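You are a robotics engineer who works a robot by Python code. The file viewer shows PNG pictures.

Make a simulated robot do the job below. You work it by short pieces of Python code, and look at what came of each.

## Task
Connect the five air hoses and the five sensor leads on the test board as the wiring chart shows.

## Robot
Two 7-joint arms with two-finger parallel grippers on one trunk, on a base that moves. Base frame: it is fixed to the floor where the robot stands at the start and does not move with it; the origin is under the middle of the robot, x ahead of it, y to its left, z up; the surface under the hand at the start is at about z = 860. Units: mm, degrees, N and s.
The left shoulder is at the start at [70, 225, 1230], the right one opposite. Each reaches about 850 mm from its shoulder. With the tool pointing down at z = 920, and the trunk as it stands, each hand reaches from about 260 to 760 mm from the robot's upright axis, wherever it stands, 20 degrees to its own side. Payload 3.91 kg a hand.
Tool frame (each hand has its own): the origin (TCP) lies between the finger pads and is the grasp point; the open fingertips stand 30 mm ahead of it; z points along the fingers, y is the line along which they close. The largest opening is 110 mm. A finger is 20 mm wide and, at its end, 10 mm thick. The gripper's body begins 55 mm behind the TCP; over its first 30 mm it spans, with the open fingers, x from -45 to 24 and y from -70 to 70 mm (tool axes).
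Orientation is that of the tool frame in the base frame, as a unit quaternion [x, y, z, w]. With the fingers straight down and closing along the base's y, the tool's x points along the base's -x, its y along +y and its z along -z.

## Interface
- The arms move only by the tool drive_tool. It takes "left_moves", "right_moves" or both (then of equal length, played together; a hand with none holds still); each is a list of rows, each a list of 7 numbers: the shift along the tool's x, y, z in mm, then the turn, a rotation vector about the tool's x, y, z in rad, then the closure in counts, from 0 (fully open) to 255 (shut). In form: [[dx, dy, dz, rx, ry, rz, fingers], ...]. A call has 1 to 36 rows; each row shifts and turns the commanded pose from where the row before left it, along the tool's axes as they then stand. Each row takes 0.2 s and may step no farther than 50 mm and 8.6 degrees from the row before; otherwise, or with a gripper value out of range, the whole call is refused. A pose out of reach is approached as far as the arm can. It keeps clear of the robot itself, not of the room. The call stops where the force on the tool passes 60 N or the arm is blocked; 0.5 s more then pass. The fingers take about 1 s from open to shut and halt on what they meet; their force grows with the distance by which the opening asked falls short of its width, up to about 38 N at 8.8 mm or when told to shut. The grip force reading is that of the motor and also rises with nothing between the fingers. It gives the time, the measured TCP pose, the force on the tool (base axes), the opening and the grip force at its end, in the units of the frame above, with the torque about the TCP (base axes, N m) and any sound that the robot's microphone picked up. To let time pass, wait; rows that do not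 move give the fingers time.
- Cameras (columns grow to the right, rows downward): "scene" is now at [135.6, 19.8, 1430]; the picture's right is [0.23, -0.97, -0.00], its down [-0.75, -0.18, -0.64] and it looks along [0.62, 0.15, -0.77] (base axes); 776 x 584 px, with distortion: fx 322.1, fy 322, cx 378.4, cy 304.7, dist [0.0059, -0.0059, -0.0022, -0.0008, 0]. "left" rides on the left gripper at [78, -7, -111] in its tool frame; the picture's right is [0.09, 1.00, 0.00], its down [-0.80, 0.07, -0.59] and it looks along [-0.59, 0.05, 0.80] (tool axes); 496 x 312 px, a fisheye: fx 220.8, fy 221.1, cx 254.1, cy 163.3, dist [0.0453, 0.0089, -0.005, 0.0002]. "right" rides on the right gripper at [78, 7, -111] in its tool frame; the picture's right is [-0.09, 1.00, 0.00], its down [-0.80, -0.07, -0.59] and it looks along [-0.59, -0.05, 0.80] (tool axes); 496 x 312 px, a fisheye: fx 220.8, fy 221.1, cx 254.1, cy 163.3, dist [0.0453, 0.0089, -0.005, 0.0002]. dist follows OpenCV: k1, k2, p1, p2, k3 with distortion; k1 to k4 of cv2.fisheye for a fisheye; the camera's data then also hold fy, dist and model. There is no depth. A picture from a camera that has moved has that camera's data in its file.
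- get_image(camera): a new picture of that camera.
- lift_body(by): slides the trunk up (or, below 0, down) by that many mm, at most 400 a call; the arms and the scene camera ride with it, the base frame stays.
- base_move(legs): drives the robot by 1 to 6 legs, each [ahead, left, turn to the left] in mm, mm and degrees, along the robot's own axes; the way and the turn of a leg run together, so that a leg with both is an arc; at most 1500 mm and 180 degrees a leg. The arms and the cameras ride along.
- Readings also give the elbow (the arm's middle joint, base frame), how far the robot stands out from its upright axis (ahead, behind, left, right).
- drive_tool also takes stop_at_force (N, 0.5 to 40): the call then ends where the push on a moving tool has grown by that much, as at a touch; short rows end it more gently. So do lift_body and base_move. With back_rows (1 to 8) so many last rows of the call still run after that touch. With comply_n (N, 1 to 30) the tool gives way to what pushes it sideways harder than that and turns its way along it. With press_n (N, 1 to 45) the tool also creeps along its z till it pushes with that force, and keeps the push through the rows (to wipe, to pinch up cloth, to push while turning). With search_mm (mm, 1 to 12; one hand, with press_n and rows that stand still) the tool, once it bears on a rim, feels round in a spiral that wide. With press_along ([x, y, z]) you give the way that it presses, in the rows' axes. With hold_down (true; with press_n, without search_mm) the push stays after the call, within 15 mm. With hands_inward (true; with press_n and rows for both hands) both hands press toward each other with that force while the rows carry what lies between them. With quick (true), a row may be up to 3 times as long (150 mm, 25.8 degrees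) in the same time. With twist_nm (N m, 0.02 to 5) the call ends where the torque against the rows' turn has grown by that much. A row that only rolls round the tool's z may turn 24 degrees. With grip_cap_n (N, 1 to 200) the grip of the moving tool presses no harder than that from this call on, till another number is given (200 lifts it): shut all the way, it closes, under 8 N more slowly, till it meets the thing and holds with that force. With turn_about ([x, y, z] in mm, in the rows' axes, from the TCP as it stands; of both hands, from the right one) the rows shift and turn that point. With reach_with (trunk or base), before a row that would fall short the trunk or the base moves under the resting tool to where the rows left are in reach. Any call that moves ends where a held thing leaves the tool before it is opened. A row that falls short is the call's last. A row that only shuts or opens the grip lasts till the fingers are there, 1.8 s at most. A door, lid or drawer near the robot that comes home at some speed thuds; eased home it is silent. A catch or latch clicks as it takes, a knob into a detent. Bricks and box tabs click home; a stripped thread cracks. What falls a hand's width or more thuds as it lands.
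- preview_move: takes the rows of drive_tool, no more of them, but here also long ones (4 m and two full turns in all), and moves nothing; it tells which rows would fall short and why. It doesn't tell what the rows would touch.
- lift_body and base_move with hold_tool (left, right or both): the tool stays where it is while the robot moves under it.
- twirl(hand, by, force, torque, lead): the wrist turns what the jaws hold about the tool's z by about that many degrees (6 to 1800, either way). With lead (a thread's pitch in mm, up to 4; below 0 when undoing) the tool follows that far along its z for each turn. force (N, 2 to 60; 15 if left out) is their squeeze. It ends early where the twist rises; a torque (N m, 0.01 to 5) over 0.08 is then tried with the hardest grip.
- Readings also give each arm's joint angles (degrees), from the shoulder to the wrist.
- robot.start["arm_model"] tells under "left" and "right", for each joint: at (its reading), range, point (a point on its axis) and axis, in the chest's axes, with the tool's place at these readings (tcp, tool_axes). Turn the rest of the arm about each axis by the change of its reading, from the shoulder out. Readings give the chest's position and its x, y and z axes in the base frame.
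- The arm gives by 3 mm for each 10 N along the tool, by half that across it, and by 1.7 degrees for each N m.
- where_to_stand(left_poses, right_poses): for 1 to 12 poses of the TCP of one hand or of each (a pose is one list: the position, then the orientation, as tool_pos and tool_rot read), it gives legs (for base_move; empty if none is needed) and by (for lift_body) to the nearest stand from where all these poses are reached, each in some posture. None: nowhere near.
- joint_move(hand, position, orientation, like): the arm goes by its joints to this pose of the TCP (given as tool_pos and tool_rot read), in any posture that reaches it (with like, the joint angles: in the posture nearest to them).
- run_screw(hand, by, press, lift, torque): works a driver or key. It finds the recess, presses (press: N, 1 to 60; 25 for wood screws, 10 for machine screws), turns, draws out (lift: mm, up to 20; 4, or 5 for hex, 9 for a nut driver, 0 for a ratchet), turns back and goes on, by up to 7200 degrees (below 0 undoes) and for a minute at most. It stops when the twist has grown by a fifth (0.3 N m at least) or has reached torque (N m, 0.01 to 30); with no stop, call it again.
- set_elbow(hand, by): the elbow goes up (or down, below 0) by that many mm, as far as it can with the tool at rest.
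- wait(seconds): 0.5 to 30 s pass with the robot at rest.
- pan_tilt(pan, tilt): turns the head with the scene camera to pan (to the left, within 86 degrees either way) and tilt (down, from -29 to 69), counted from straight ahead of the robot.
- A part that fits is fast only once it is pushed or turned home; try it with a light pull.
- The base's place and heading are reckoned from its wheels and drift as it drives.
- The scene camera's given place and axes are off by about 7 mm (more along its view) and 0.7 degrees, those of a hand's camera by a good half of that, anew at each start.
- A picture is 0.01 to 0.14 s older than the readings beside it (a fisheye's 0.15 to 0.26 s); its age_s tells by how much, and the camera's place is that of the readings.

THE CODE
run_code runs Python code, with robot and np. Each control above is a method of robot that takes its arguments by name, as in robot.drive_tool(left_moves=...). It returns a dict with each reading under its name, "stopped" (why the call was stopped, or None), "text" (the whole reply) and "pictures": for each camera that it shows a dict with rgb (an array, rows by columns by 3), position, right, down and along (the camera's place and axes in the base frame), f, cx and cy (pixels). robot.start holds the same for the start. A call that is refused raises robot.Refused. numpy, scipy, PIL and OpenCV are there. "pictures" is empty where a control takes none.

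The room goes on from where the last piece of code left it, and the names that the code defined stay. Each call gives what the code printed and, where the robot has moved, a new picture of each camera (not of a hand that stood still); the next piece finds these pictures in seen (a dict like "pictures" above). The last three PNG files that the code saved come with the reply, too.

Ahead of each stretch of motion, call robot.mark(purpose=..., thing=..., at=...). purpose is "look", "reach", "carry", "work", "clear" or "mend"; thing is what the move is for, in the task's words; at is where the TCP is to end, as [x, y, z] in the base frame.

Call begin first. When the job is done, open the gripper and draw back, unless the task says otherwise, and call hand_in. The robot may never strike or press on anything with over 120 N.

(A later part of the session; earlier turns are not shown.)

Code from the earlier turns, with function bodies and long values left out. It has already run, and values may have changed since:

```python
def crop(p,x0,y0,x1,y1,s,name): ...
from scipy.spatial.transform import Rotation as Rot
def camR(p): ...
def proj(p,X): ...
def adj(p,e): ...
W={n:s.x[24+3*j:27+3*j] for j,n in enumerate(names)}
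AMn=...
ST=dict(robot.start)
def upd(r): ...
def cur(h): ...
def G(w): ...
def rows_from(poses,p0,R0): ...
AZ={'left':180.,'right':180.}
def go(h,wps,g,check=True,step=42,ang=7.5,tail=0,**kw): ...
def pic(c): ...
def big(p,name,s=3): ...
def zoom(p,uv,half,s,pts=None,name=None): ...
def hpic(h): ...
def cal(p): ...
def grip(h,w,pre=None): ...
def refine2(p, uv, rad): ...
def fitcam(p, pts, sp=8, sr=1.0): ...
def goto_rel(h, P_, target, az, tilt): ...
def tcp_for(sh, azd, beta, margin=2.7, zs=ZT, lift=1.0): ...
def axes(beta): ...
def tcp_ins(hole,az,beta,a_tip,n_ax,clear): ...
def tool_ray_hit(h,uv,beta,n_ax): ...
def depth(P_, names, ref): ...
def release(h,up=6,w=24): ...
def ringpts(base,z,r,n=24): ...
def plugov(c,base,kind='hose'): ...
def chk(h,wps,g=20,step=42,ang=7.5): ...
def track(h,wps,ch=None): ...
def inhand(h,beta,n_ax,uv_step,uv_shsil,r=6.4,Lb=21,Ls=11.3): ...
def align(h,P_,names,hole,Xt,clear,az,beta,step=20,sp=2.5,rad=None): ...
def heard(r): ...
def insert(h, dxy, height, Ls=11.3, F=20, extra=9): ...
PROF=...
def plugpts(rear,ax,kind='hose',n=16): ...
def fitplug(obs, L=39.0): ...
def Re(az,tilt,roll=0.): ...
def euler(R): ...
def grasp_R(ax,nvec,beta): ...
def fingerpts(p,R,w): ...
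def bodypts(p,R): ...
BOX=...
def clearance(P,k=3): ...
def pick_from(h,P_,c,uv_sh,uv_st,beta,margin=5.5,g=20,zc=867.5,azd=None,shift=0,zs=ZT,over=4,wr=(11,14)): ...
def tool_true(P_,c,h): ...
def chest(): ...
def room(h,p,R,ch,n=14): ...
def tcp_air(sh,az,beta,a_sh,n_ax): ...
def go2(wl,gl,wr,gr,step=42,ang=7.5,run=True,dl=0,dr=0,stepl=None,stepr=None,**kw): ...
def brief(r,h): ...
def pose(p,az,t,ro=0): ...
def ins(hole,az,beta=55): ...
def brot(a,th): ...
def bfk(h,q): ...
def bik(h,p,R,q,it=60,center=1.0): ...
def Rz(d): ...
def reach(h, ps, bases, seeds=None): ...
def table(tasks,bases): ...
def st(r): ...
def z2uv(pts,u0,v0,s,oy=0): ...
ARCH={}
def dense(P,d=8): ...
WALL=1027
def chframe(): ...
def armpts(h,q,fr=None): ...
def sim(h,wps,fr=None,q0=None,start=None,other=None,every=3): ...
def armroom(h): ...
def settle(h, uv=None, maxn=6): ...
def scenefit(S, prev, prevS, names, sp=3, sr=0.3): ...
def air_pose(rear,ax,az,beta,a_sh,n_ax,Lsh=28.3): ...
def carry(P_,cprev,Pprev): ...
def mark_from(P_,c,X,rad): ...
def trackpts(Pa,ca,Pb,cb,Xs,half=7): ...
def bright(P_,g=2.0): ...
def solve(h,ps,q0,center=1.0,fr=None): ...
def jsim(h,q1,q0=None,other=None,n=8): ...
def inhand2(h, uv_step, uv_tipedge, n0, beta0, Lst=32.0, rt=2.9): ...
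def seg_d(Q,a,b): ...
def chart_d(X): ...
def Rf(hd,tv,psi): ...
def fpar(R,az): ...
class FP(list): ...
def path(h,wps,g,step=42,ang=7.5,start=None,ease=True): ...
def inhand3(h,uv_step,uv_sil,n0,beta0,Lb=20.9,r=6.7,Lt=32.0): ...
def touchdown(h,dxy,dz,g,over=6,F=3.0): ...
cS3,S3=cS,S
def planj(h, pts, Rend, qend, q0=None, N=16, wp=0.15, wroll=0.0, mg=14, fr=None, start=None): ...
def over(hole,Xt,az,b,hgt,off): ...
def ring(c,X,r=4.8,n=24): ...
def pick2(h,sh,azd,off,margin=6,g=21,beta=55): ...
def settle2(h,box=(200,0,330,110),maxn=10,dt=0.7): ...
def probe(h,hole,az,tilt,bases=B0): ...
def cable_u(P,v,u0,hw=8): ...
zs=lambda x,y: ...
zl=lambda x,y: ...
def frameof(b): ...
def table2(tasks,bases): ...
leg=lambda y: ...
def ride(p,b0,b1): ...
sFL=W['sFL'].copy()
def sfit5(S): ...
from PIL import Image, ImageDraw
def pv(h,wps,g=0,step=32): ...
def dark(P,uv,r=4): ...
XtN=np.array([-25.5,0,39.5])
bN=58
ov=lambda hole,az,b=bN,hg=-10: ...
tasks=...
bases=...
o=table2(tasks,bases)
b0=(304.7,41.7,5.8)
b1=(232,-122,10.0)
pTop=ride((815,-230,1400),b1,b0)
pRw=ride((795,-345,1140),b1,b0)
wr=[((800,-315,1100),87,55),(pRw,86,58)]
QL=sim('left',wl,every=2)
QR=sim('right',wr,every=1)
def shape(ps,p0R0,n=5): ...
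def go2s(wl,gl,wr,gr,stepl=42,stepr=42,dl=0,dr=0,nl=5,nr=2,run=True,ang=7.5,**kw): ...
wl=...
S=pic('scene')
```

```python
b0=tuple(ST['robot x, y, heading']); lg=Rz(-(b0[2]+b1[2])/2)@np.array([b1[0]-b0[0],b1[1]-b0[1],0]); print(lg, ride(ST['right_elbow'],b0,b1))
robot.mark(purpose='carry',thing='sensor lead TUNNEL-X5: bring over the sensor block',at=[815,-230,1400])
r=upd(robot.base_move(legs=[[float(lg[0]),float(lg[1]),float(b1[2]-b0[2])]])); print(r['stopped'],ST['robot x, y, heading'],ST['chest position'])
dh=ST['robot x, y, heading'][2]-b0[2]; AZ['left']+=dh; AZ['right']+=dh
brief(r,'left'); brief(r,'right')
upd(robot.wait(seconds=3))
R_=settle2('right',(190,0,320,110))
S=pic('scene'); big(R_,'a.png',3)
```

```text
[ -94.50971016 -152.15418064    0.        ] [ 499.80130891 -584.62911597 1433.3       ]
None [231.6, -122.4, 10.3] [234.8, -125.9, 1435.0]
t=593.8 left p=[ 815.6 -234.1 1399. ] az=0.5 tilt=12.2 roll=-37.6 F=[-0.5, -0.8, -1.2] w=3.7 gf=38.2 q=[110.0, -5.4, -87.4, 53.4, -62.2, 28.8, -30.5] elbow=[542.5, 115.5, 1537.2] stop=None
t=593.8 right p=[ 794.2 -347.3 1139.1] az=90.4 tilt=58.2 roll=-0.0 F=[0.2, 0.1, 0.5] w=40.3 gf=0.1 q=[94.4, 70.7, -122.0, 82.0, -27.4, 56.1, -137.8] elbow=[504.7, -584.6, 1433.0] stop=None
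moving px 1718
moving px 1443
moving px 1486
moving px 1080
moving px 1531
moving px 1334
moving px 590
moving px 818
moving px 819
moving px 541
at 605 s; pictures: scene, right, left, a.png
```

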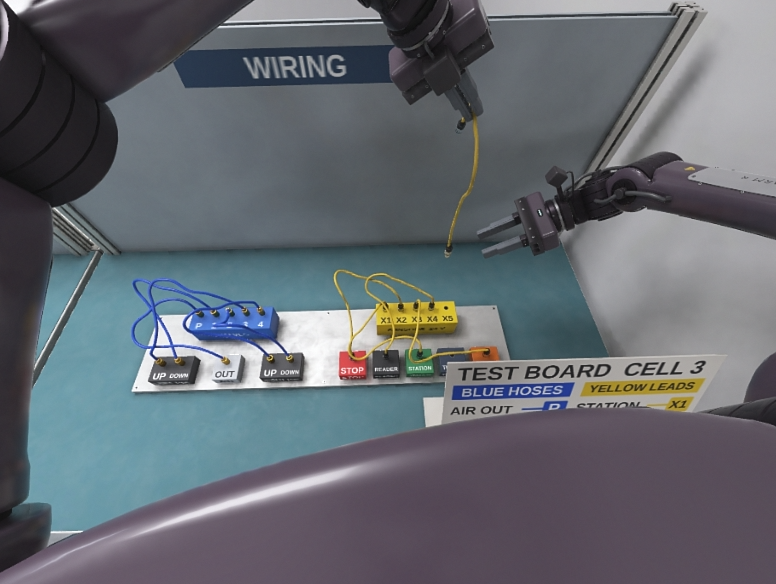

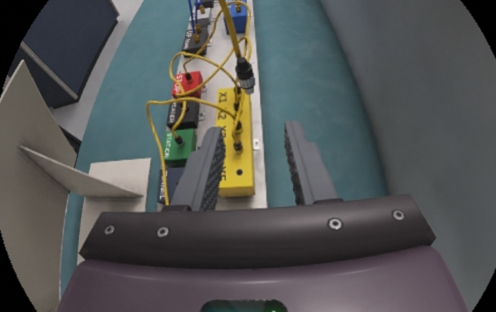

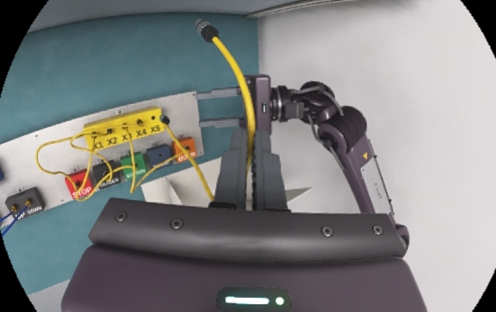

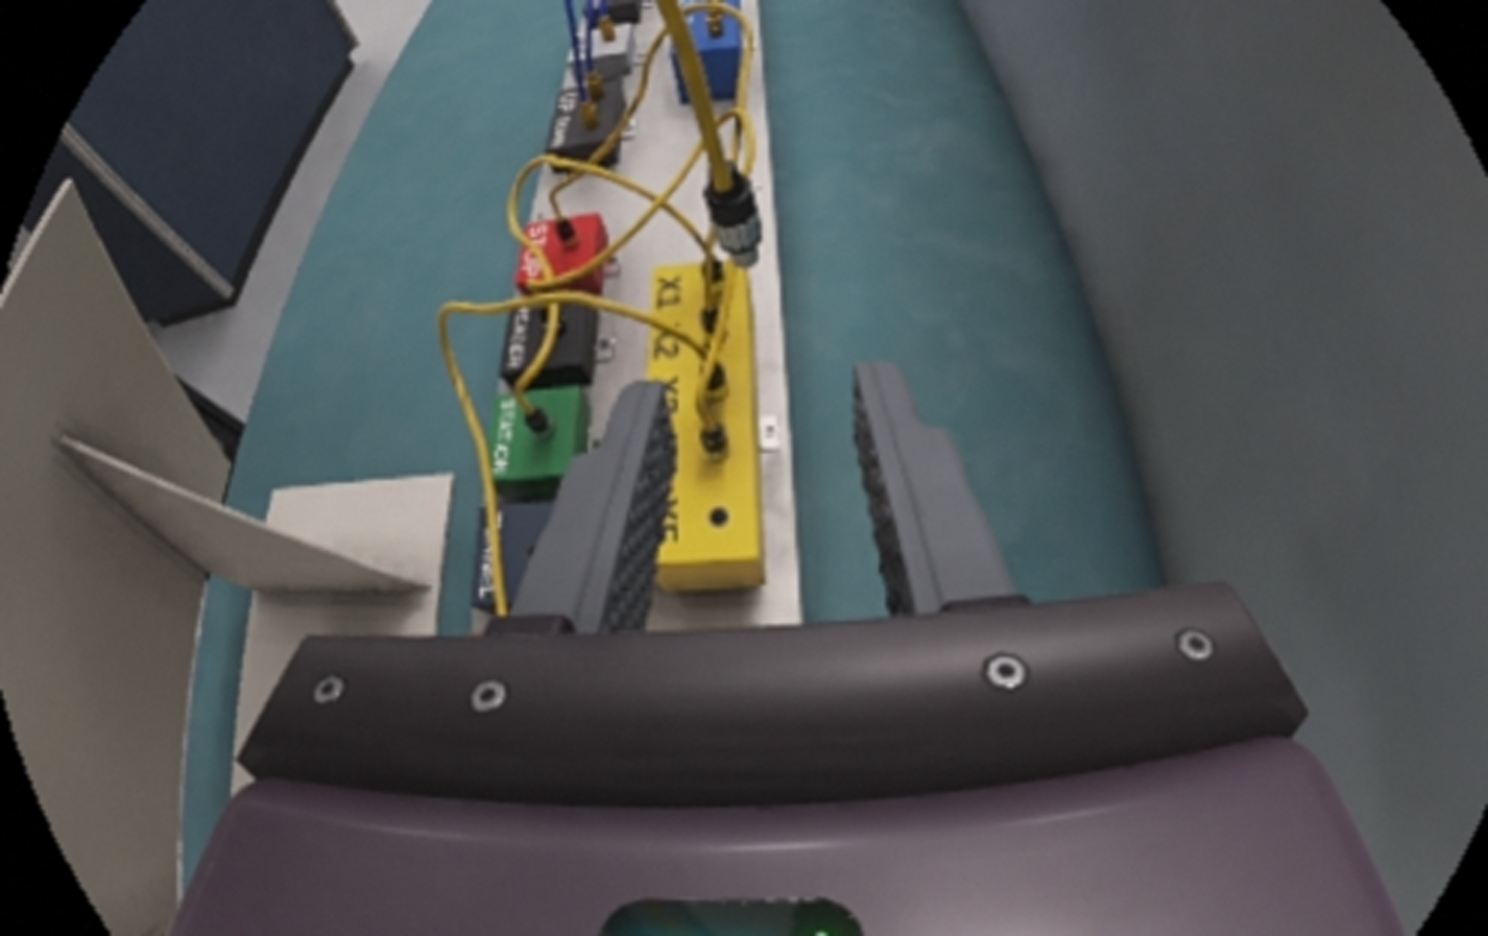

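```python
upd(robot.wait(seconds=8))
R_=settle2('right',(200,0,300,110),maxn=8)
S=pic('scene')
e=np.r_[cS3['position']-S3['position'],np.degrees(Rot.from_matrix(camR(cS3).T@camR(S3)).as_rotvec())]; c=adj(S,e)
M=[sFL,W['sFM'],W['sBM'],W['sBR'],W['X5'],W['sBL']]
for X_ in M: print(np.round(proj(c,X_),1),np.round(refine2(S,proj(c,X_),4),1))
a=np.hstack([zoom(S,proj(c,X_),10,10,pts=proj(c,X_)) for X_ in M]); Image.fromarray(a).save('a.png')
zoom(R_,(245,72),(25,30),14,name='b.png'); zoom(S,(448,248),(18,22),18,name='c.png')
```

```text
moving px 359
moving px 294
moving px 242
moving px 8
moving px 0
[139.9 388.3] [140. 391.]
[325.1 381.5] [323.7 381.3]
[329.1 313.3] [327.8 309.2]
[494.2 307.8] [493.9 308.4]
[446.3 307.4] [445.5 307.5]
[164.8 318.4] [163.3 318.1]
at 620 s; pictures: scene, a.png, b.png, c.png
```

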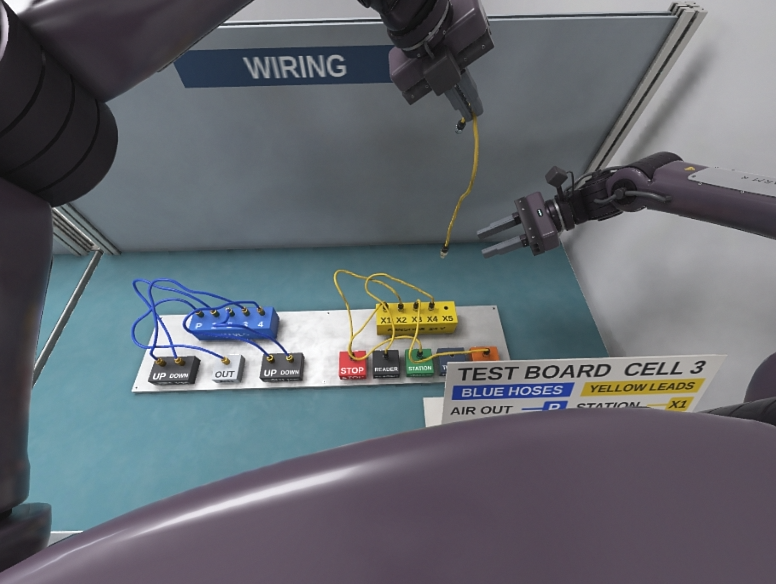

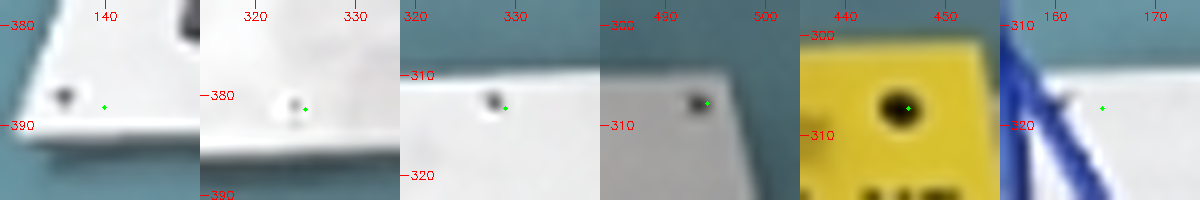

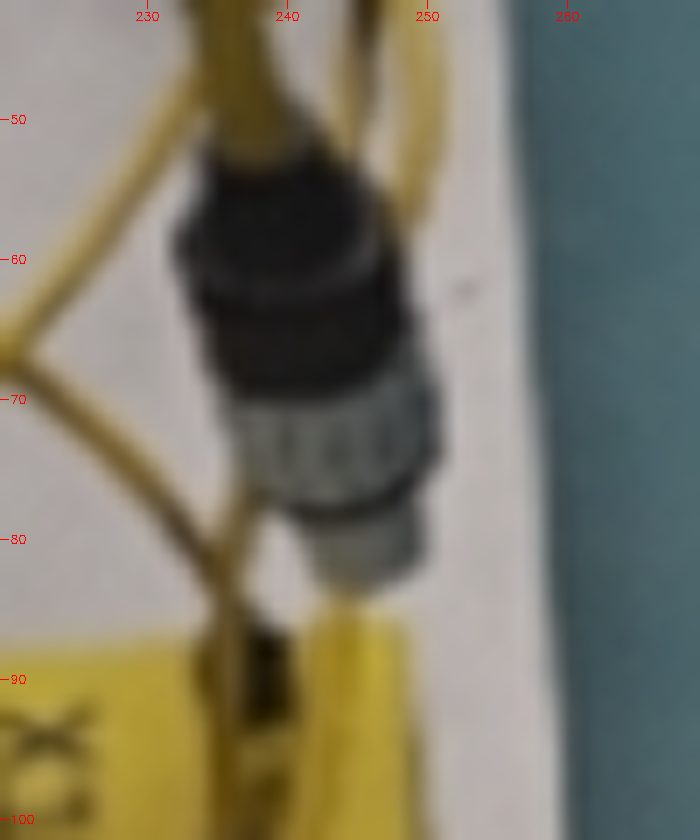

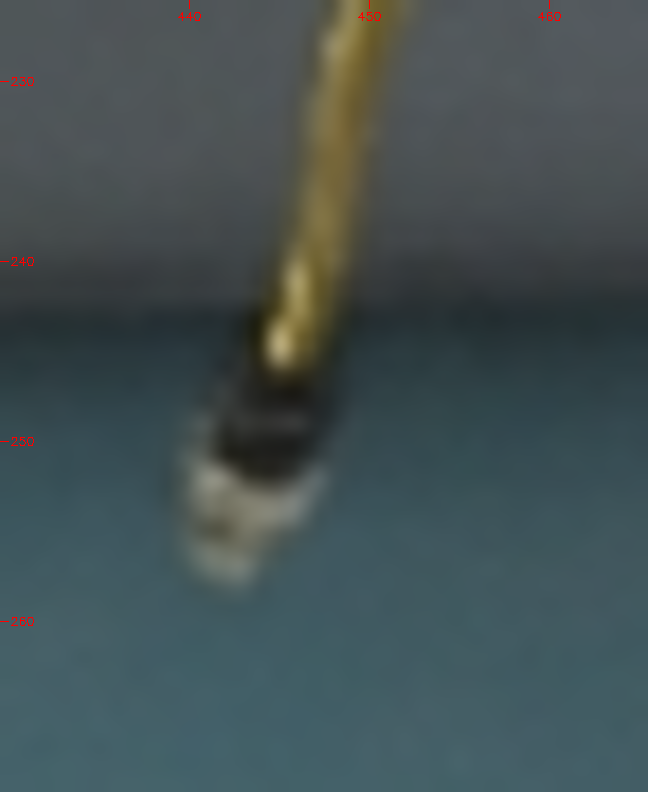

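```python
ptsS=[(sFL,136.1,387.2),(W['sFM'],324.0,381.1),(W['sBM'],327.9,312.6),(W['sBR'],493.3,307.8),(W['X5'],445.5,307.4)]
cS6=fitcam(c,ptsS,5,0.6); S6=S
print({k:(np.round(v).tolist() if hasattr(v,'shape') else v) for k,v in BOX.items()}); print(PROF['lead'])
c0=cal(R_)
for k in ('X5','sBM'): print(k,np.round(proj(c0,W[k]),1),dark(R_,(239,172),4) if k=='X5' else '')
zoom(R_,(215,150),(70,60),7,name='a.png')
```

```text
cam fix [ 0.79  4.82 -3.03 -0.57  0.03  0.01] res [0.2, 0.4, 0.1, 0.1, 0.2]
{'table': ([300, -900, 700], [1100, 900, 861]), 'board': ([589, -432, 850], [806, 484, 874]), 'LEFT': ([602, 336, 870], [667, 436, 902.8]), 'AIR': ([603, 225, 870], [667, 287, 902.8]), 'RIGHT': ([606, 79, 870], [667, 173, 902.8]), 'VALVES': ([719, 155, 870], [779, 355, 932.8]), 'SENS': ([718, -305, 870], [782, -98, 932.8]), 'wall': ([1012, -900, 800], [1200, 900, 2000]), 'STOP': ([np.float64(606.0487178938873), np.float64(-73.23255609764942), 870], [np.float64(668.0487178938873), np.float64(-12.232556097649422), 902.8]), 'READER': ([np.float64(606.6013073139283), np.float64(-153.3141414417525), 870], [np.float64(668.6013073139283), np.float64(-92.31414144175248), 902.8]), 'STATION': ([np.float64(607.1986916357783), np.float64(-232.94667662581534), 870], [np.float64(669.1986916357783), np.float64(-171.94667662581534), 902.8]), 'TUNNEL': ([np.float64(607.6670443738959), np.float64(-312.72151046432805), 870], [np.float64(669.6670443738959), np.float64(-251.72151046432805), 902.8]), 'DOOR': ([np.float64(608.3154793680601), np.float64(-392.45487405104495), 870], [np.float64(670.3154793680601), np.float64(-331.45487405104495), 902.8])}
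[(0, 3.6), (7.3, 5.3), (7.3, 6.7), (27.5, 6.7), (27.5, 4.3), (38, 4.3)]
X5 [242.5 172.3] (np.float64(238.9891666666667), np.float64(171.91791666666668))
sBM [254.8  61.6]
at 620 s; pictures: a.png
```

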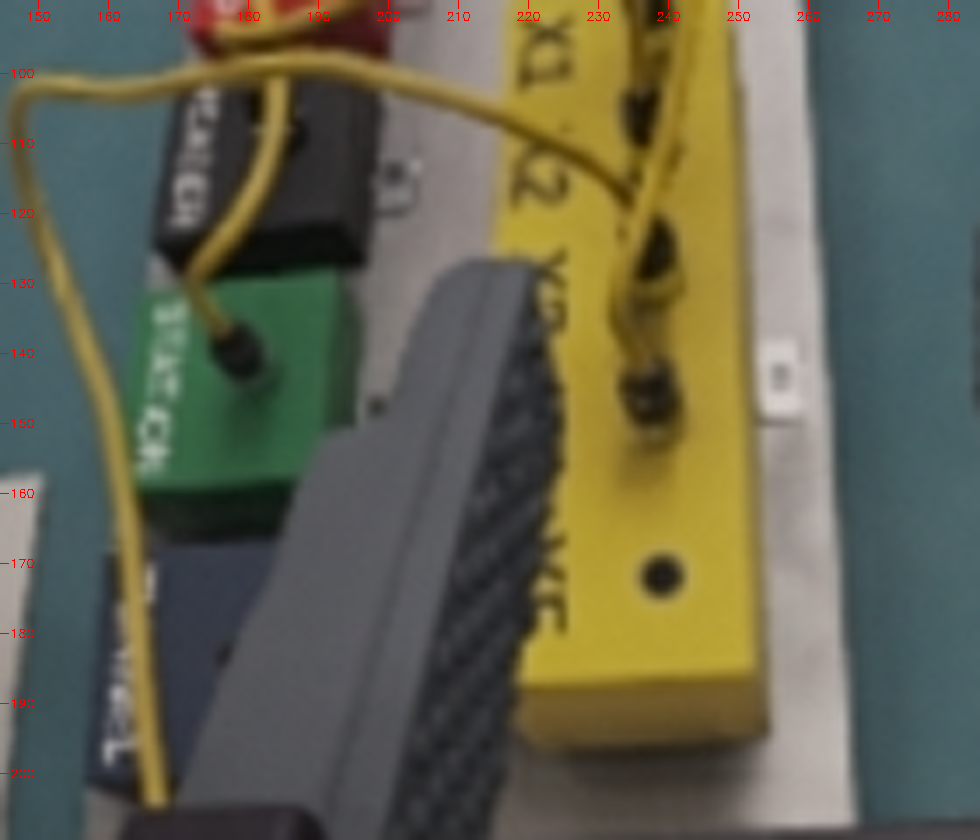

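```python
up28=np.array([0,0,28.])
cR=fitcam(cal(R_),[(W['X5'],239.0,171.9),(W['sBM'],252.5,62.3),(W['STATION']+up28,177.4,138.8)],6,0.4)
rear,ax=fitplug([(cR,0,237.6,51.3),(cR,7.3,239.8,57.3),(cR,38,245.4,80.3),(cS6,0,445.6,245.0),(cS6,38,441.8,256.0)])
pp=plugpts(rear,ax,'lead')
zoom(R_,(243,68),(20,25),14,pts=proj(cR,pp),name='b.png'); zoom(S,(444,250),(14,14),22,pts=proj(cS6,pp),name='c.png')
pT,RT=tool_true(R_,cR,'right'); offR=cur('right')[0]-pT; print('off',offR.round(1))
```

```text
cam fix [ 7.62 -1.85  7.41 -0.23  0.33 -0.11] res [0.3, 0.3, 1.4]
free length 38.1 rear [ 792.7 -244.3 1139.7] az 17.9 pitch -86.8 res [-0.1  0.4 -0.7  0.6 -0.4  0.4 -1.3 -2.  -0.8 -1.4  0. ]
off [-7.7  2.6 -9.2]
at 620 s; pictures: b.png, c.png
```

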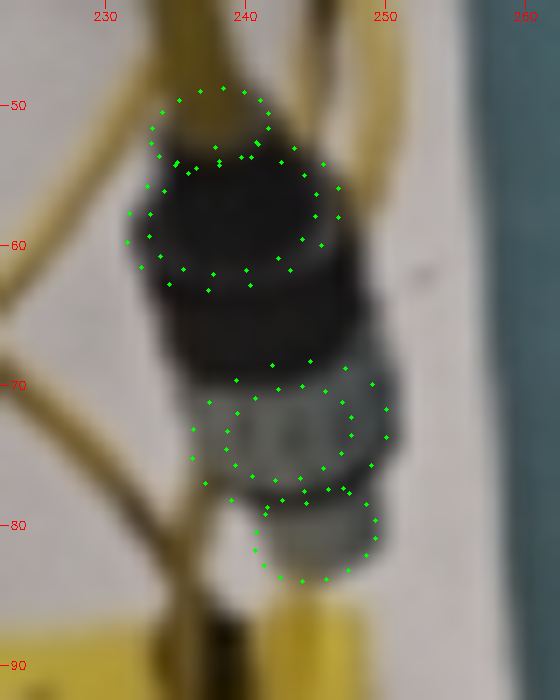

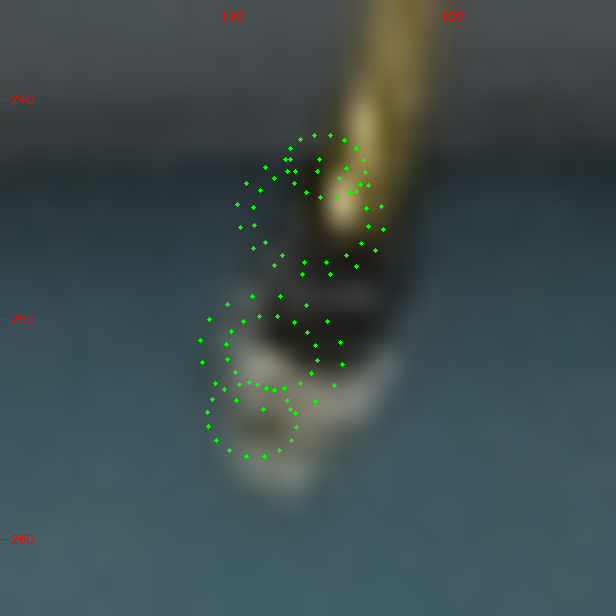

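```python
cR=fitcam(adj(cal(R_),np.array([6,-2,2,0,0,0.])),[(W['X5'],239.0,171.9),(W['sBM'],252.5,62.3)],2.5,0.4)
rear,ax=fitplug([(cR,0,237.6,51.3),(cR,7.3,239.8,57.3),(cR,38,245.4,80.3),(cS6,0,445.6,245.0),(cS6,38,441.8,256.0)])
pT,RT=tool_true(R_,cR,'right'); offR=cur('right')[0]-pT; print('off',offR.round(1))
pg,eg=air_pose(rear,ax,90,58,29.3,-20.5,Lsh=27.5); pg=pg+offR; print(pg.round(1),np.round(eg,1))
Rg_=Re(*eg); a_,n_=axes(58); print((Rg_@n_).round(2),(Rg_@a_).round(2))
pre=pg+22*(Rg_@n_); print(pre.round(1))
print(pv('right',[(pre,*eg)],30,25))
```

```text
cam fix [-0.09 -0.36  0.44  0.1   0.01  0.  ] res [0.0, 0.1]
free length 37.7 rear [ 791.8 -246.1 1137.5] az 29.9 pitch -86.0 res [ 0.1  0.1 -0.5  0.3 -0.1  0.2 -0.5 -0.9 -0.4 -0.5  0. ]
off [-6.6  2.5 -4.4]
[ 785.2 -264.1 1134.1] [95.9 59.8 -6.9]
[ 0.   -1.   -0.03] [ 0.06  0.03 -1.  ]
[ 785.2 -286.1 1133.4]
(4, 'every row is in reach')
at 620 s; pictures: scene
```

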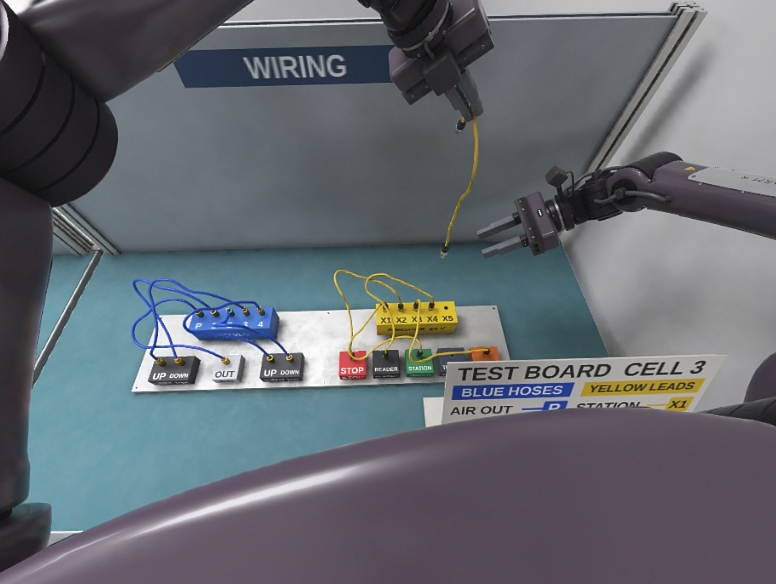

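```python
mid=rear+17*ax
axp=np.array([0,ax[1],ax[2]]); axp/=np.linalg.norm(axp)
pg,eg=air_pose(mid-17*axp,axp,90,58,29.3,-20.5,Lsh=27.5); pg=pg+offR; Rg_=Re(*eg); pre=pg+22*(Rg_@n_); print(pg.round(1),np.round(eg,1))
robot.mark(purpose='reach',thing='sensor lead TUNNEL-X5: hanging plug',at=[float(v) for v in pg])
Rprev,cprev=R_,cR
r=go('right',[(pre,*eg)],32,step=25)
upd(robot.wait(seconds=0.5))
R_=hpic('right'); S=pic('scene'); cR=carry(R_,cprev,Rprev)
pp=plugpts(rear,ax,'lead')
zoom(R_,(248,122),(25,30),14,pts=proj(cR,pp),name='b.png'); zoom(S,(450,250),(22,18),18,pts=proj(cS6,pp),name='c.png')
```

```text
[ 786.3 -264.1 1134.2] [90. 60.  0.]
t=621.5 right p=[ 786.4 -285.6 1134.5] az=89.6 tilt=60.0 roll=0.5 F=[-0.5, 0.5, -0.5] w=32.5 gf=0.1 q=[88.8, 69.3, -116.9, 88.3, -21.2, 49.0, -131.2] elbow=[510.0, -577.6, 1423.7] stop=None
at 622 s; pictures: scene, right, b.png, c.png
```

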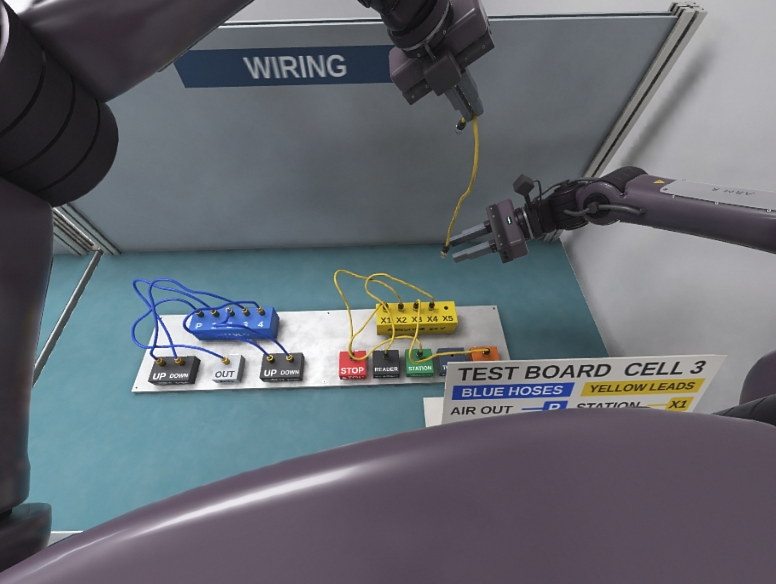

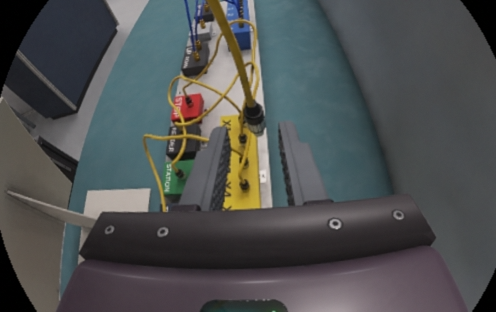

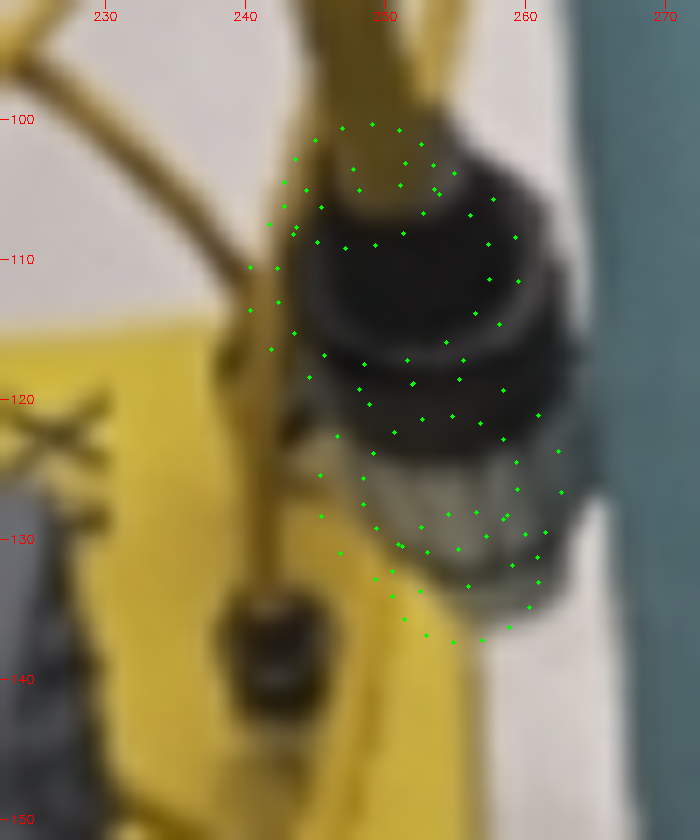

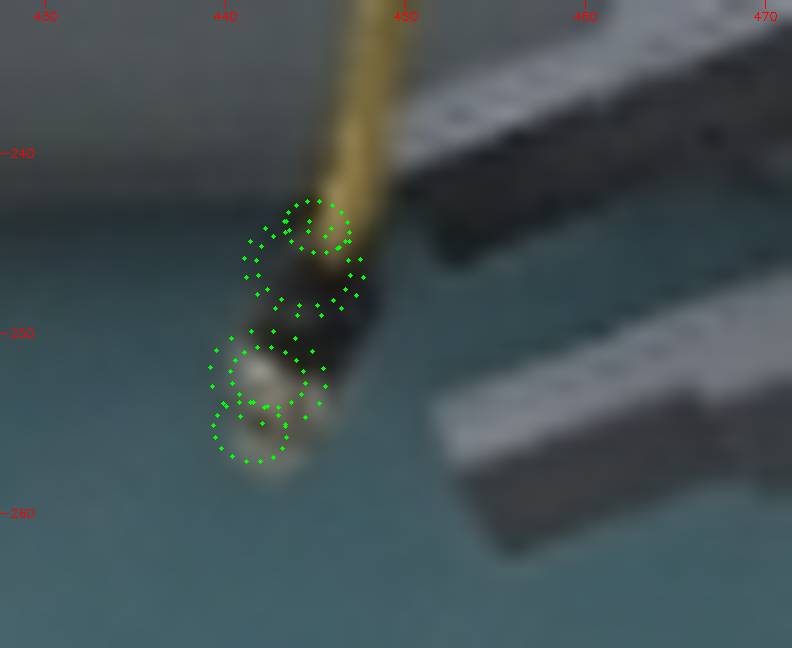

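```python
rear,ax=fitplug([(cR,0,250.0,103.3),(cR,7.3,252.3,110.0),(cR,38,257.0,131.0),(cS6,0,446.2,245.0),(cS6,38,442.3,256.0)])
pT,RT=tool_true(R_,cR,'right'); offR=cur('right')[0]-pT
mid=rear+17*ax; axp=np.array([0,ax[1],ax[2]]); axp/=np.linalg.norm(axp)
pg,eg=air_pose(mid-17*axp,axp,90,58,29.3,-20.5,Lsh=27.5); pg=pg+offR; print(pg.round(1),np.round(eg,1),(pg-cur('right')[0]).round(1))
r=go('right',[(pg,*eg)],32,step=12)
upd(robot.wait(seconds=0.5))
R_=hpic('right'); zoom(R_,(252,140),(35,35),11,name='b.png')
```

```text
free length 37.4 rear [ 793.2 -246.  1138.2] az 43.6 pitch -86.1 res [ 0.1  0.5 -0.7  0.  -0.2  0.5 -1.2 -1.7 -1.2 -1.1  0. ]
[ 786.8 -264.9 1135.2] [90.  60.7  0. ] [ 0.4 21.2  0.6]
t=623.0 right p=[ 786.6 -264.6 1134.2] az=90.5 tilt=61.0 roll=-0.5 F=[-0.3, -0.7, 0.2] w=32.5 gf=0.1 q=[86.8, 67.9, -115.2, 89.3, -18.7, 47.1, -129.2] elbow=[514.6, -574.3, 1420.6] stop=None
at 624 s; pictures: scene, right, b.png
```

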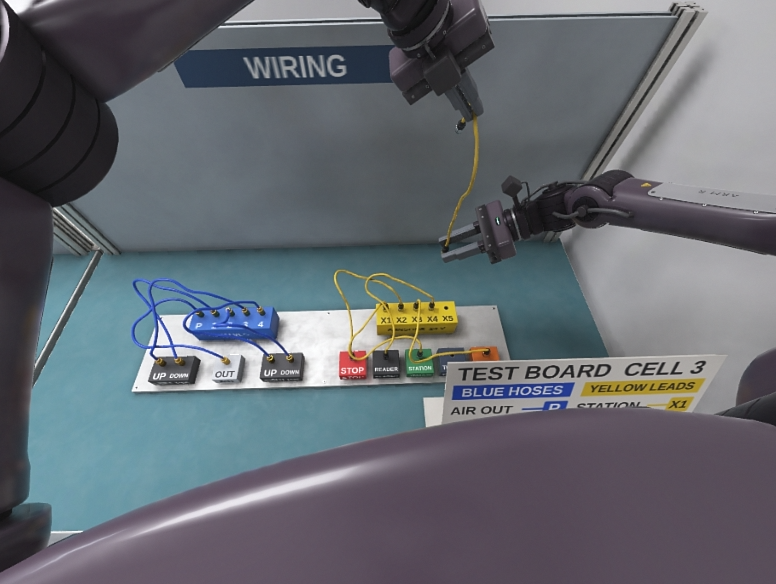

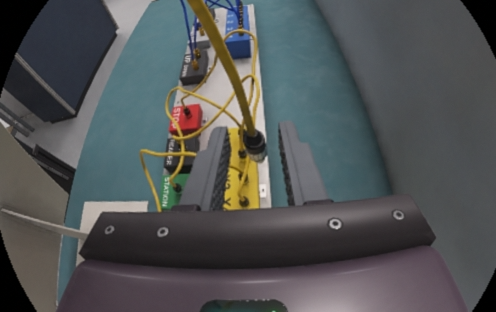

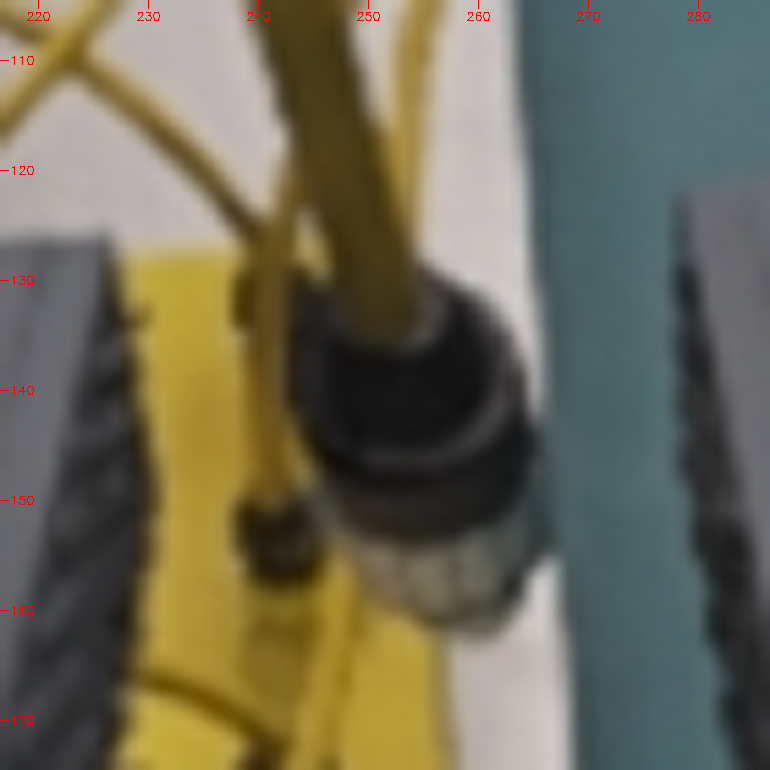

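```python
r=grip('right',0)
upd(robot.wait(seconds=0.5))
R_=hpic('right'); S=pic('scene'); zoom(R_,(254,145),(25,25),15,name='b.png'); zoom(S,(450,250),(22,18),18,name='c.png')
```

```text
t=624.3 right p=[ 786.1 -264.5 1134. ] az=90.0 tilt=60.6 roll=-0.2 F=[-0.1, -0.7, -0.5] w=12.3 gf=38.2 q=[87.1, 67.9, -115.4, 89.6, -19.3, 46.7, -129.2] elbow=[514.6, -574.3, 1420.6] stop=None
at 625 s; pictures: scene, right, b.png, c.png
```

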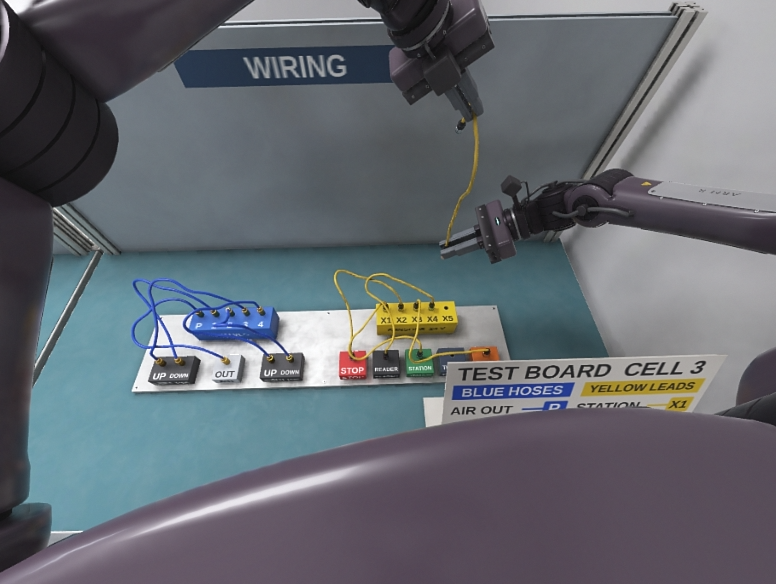

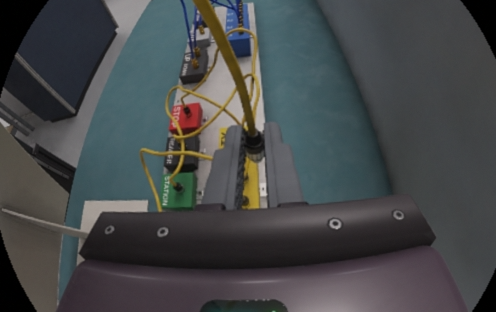

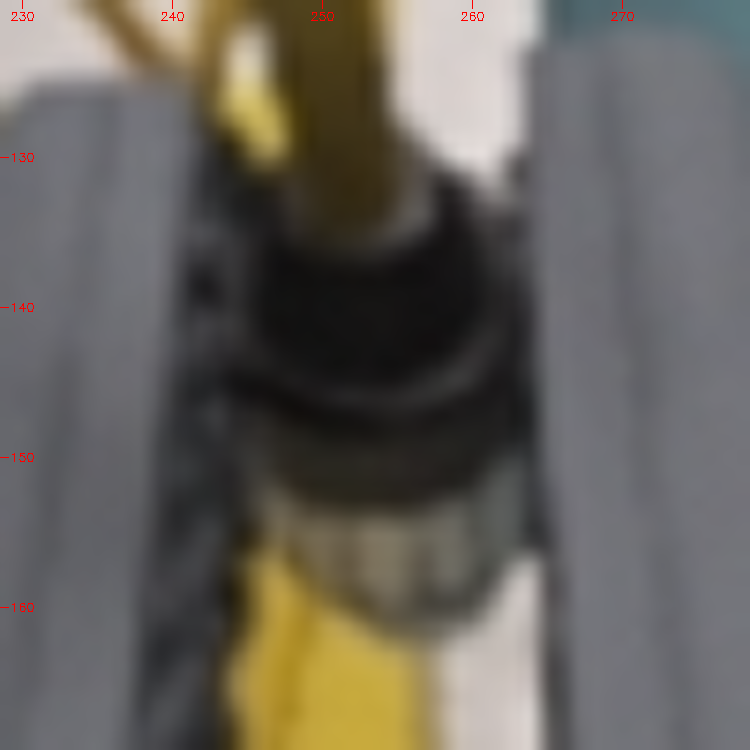

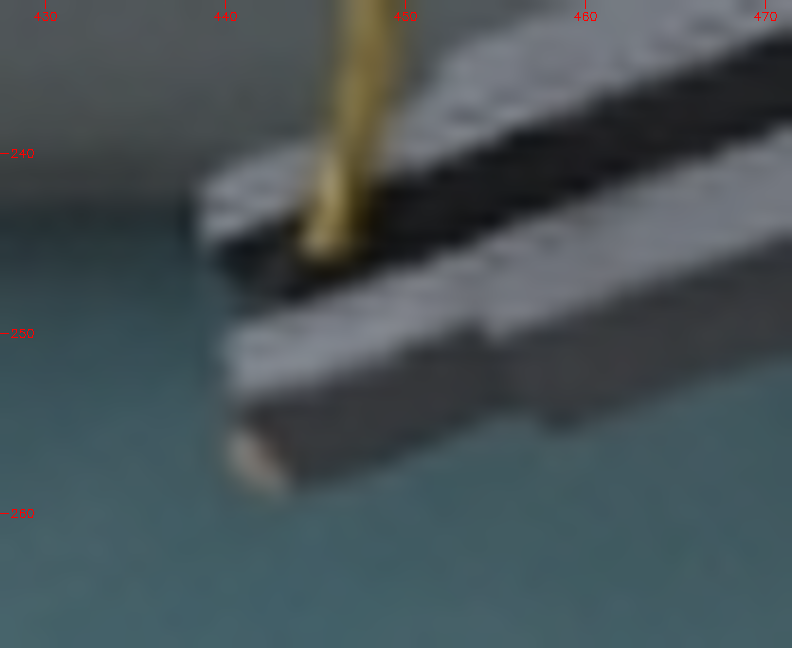

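```python
XtR,bR=inhand2('right',(253.2,138.2),(256.8,162.3),-19.95,58,Lst=30.7,rt=4.3); print(XtR)
L_=hpic('left'); zoom(L_,(208,32),(25,25),15,name='a.png'); zoom(S,(462,120),(18,20),18,name='b.png')
```

```text
beta 58.0 step a 8.9 n -19.9 y [0.  0.1]
[-23.04500844   0.08074456  37.92472864]
at 625 s; pictures: a.png, b.png
```

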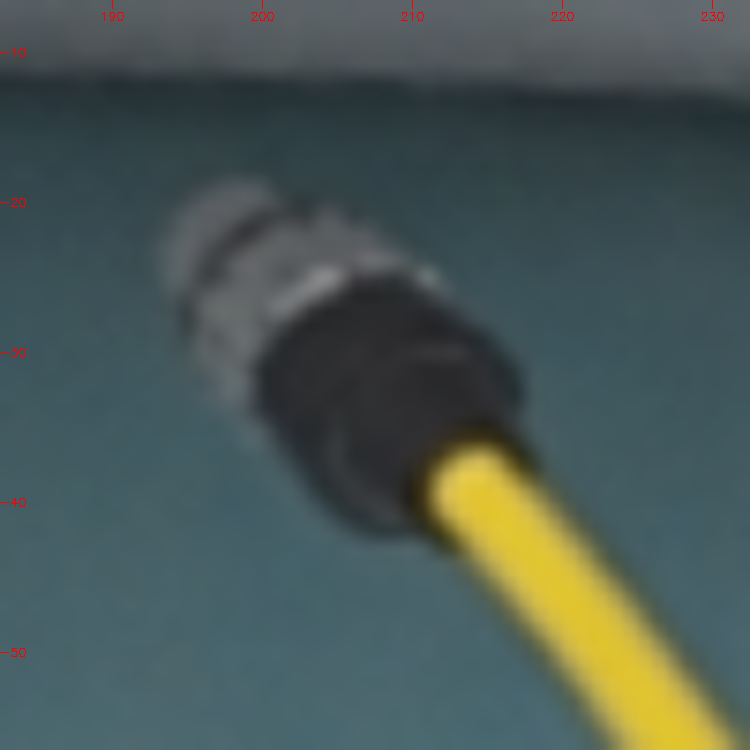

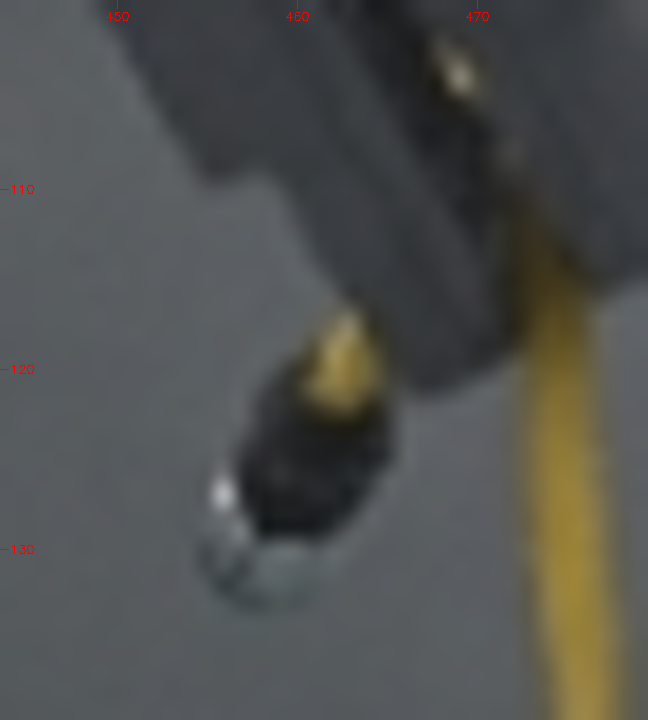

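```python
cL=adj(cal(L_),np.array([6,-2,2,0,0,0.]))
rs,axs=fitplug([(cL,0,213.8,39.0),(cL,7.3,210.3,35.3),(cL,38,198.0,23.3),(cS6,0,462.3,121.0),(cS6,38,457.6,131.0)])
pT,RT=tool_true(L_,cL,'left'); print('rel',(rs-pT).round(1),'tool',(RT.T@(rs-pT)).round(1),'ax',axs.round(2),'tool ax',(RT.T@axs).round(2))
pp=plugpts(rs,axs,'lead')
zoom(L_,(208,32),(25,25),15,pts=proj(cL,pp),name='a.png'); zoom(S,(462,120),(18,20),18,pts=proj(cS6,pp),name='b.png')
```

```text
free length 35.2 rear [ 903.2 -260.5 1320. ] az -2.8 pitch -57.2 res [-0.3  0.1 -0.1  0.3 -0.2 -0.5  0.7 -0.8  0.5  0.6  0. ]
rel [ 81.3 -27.4 -81.4] tool [ 62.3 -37.2  93.5] ax [ 0.54 -0.03 -0.84] tool ax [ 0.35 -0.55  0.76]
at 625 s; pictures: a.png, b.png
```

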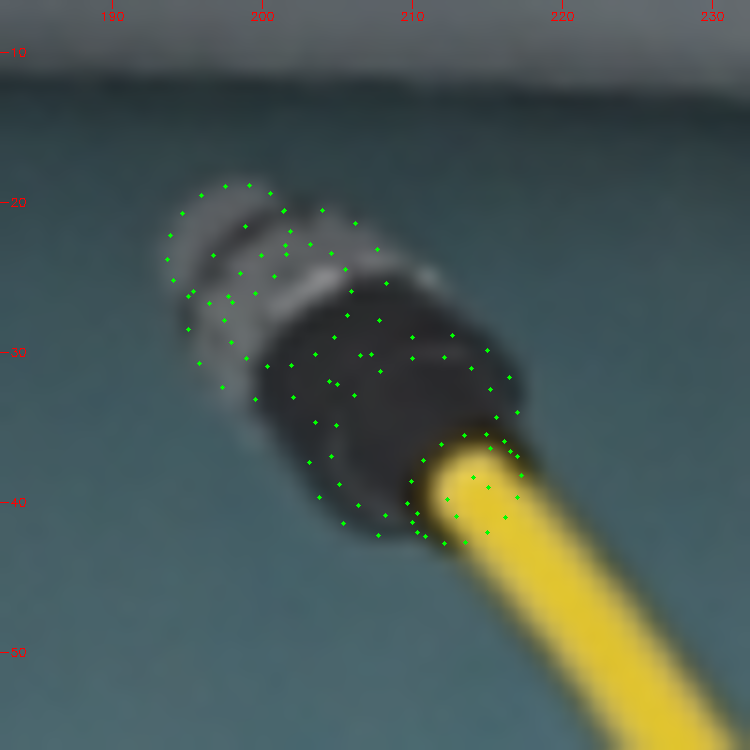

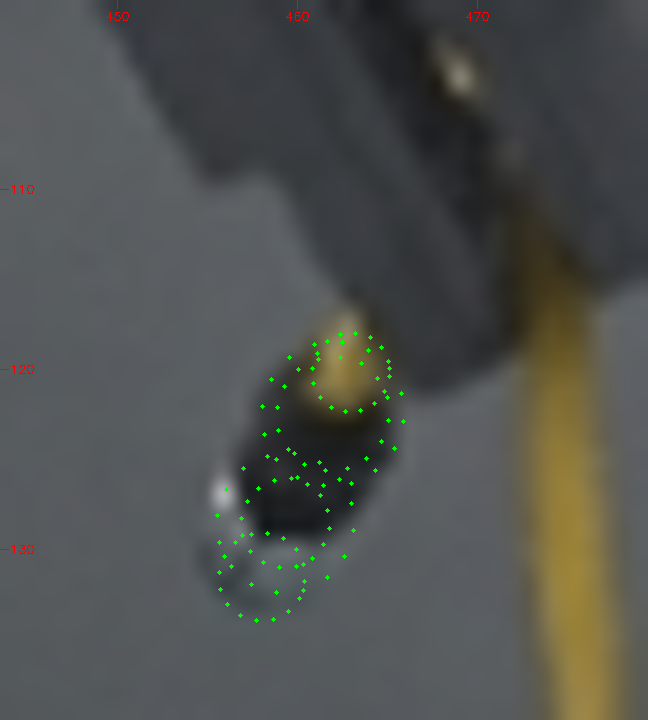

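```python
qL=np.array(ST['left_joint angles']); rg=AMn['left']['rg']; mgn=lambda q,h='left': round(np.minimum(q-AMn[h]['rg'][:,0],AMn[h]['rg'][:,1]-q).min())
for ps in [((750,-205,1205),0,12,-38),((750,-205,1205),0,-5,-38),((750,-205,1205),0,-15,-38),((745,-200,1205),0,-25,-38),((745,-200,1205),-15,-15,-38),((745,-200,1205),15,-15,-38),((745,-200,1205),0,-15,-25),((745,-200,1205),0,-15,-48)]:
    q,e=solve('left',ps,qL,0.3); R=Re(*ps[1:]); print(ps,np.round(q),round(e,1),mgn(q),'x',R[:,0].round(2),'z',R[:,2].round(2))
```

```text
((750, -205, 1205), 0, 12, -38) [ 87.  11. -90.  84. -50.   5. -31.] 0.0 34 x [0.98 0.   0.21] z [ 0.16 -0.62 -0.77]
((750, -205, 1205), 0, -5, -38) [ 90.   4. -93.  69. -56.  25. -26.] 0.0 27 x [ 1.    0.   -0.09] z [-0.07 -0.62 -0.79]
((750, -205, 1205), 0, -15, -38) [ 92.  -1. -97.  59. -59.  38. -24.] 0.0 22 x [ 0.97  0.   -0.26] z [-0.2  -0.62 -0.76]
((745, -200, 1205), 0, -25, -38) [  94.   -6. -104.   51.  -59.   53.  -21.] 0.0 17 x [ 0.91  0.   -0.42] z [-0.33 -0.62 -0.71]
((745, -200, 1205), -15, -15, -38) [  98.  -11. -112.   48.  -57.   59.  -36.] 0.0 12 x [ 0.93 -0.25 -0.26] z [-0.36 -0.54 -0.76]
((745, -200, 1205), 15, -15, -38) [ 86.   8. -88.  74. -57.  20.  -9.] 0.0 27 x [ 0.93  0.25 -0.26] z [-0.04 -0.65 -0.76]
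((745, -200, 1205), 0, -15, -25) [ 101.  -11. -109.   54.  -62.   46.  -22.] 0.0 12 x [ 0.97  0.   -0.26] z [-0.23 -0.42 -0.88]
((745, -200, 1205), 0, -15, -48) [ 84.   7. -89.  67. -55.  34. -25.] 0.0 29 x [ 0.97  0.   -0.26] z [-0.17 -0.74 -0.65]
at 625 s; pictures: none, as the robot has not moved
```

```python
offR=np.array([-6.5,2.5,-2.5])
pe=over('X5',XtR,90,bR,9,offR); print(pe.round(1))
wr=[((764,-296,1030),90,bR),(pe,90,bR)]
wl=[((748,-200,1205),5,-15,-42)]
QL=sim('left',wl,every=3); QR=sim('right',wr,every=2)
Al,Ar=armpts('left',QL[-1]),armpts('right',QR[-1]); print((np.linalg.norm(Al[:,None,:3]-Ar[None,:,:3],axis=2)-Al[:,None,3]-Ar[None,:,3]).min())
robot.mark(purpose='carry',thing='sensor lead TUNNEL-X5: plug to X5',at=[float(v) for v in pe])
r=go2s(wl,0,wr,0,stepl=28,stepr=21,nl=3,nr=3)
if r is not None:
    upd(robot.wait(seconds=0.5)); R_=hpic('right'); S=pic('scene'); big(R_,'a.png',3); zoom(R_,(254,155),(30,35),12,name='b.png')
```

```text
[ 758.4 -294.8  979. ]
2 [ 781. -216. 1300.] [ 99.   1. -90.  65. -58.  29. -22.] err 0.0 elb [ 559.  152. 1482.] chart 256 wall 150 hoses 201 other nan
5 [ 748. -200. 1205.] [ 88.   6. -93.  68. -54.  31. -18.] err 0.0 elb [ 559.  174. 1422.] chart 198 wall 167 hoses 99 other nan
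1 [ 772. -289. 1077.] [  78.   68. -113.   85.  -19.   47. -136.] err 0.0 elb [ 520. -575. 1397.] chart 52 wall 191 hoses 81 other nan
3 [ 760. -296.  997.] [  66.   61. -112.   76.  -11.   48. -138.] err 0.0 elb [ 533. -555. 1359.] chart 72 wall 203 hoses 61 other nan
4 [ 758. -295.  979.] [  63.   59. -111.   73.   -9.   49. -138.] err 0.0 elb [ 537. -548. 1348.] chart 75 wall 205 hoses 58 other nan
125.55177396761022
10 every row is in reach
t=627.4 left p=[ 748.4 -199.7 1205.6] az=4.9 tilt=-15.0 roll=-42.0 F=[0.7, -1.0, -0.1] w=3.7 gf=37.9 q=[84.8, 4.8, -86.8, 65.5, -60.6, 27.6, -23.3] elbow=[550.8, 168.9, 1408.7] stop=None
t=627.4 right p=[ 758.8 -295.3  978.7] az=89.9 tilt=58.2 roll=0.1 F=[0.4, -0.1, 0.5] w=12.4 gf=38.2 q=[65.3, 58.0, -115.8, 71.8, -4.2, 49.5, -134.6] elbow=[534.4, -542.3, 1354.9] stop=None
at 628 s; pictures: scene, right, left, a.png, b.png
```

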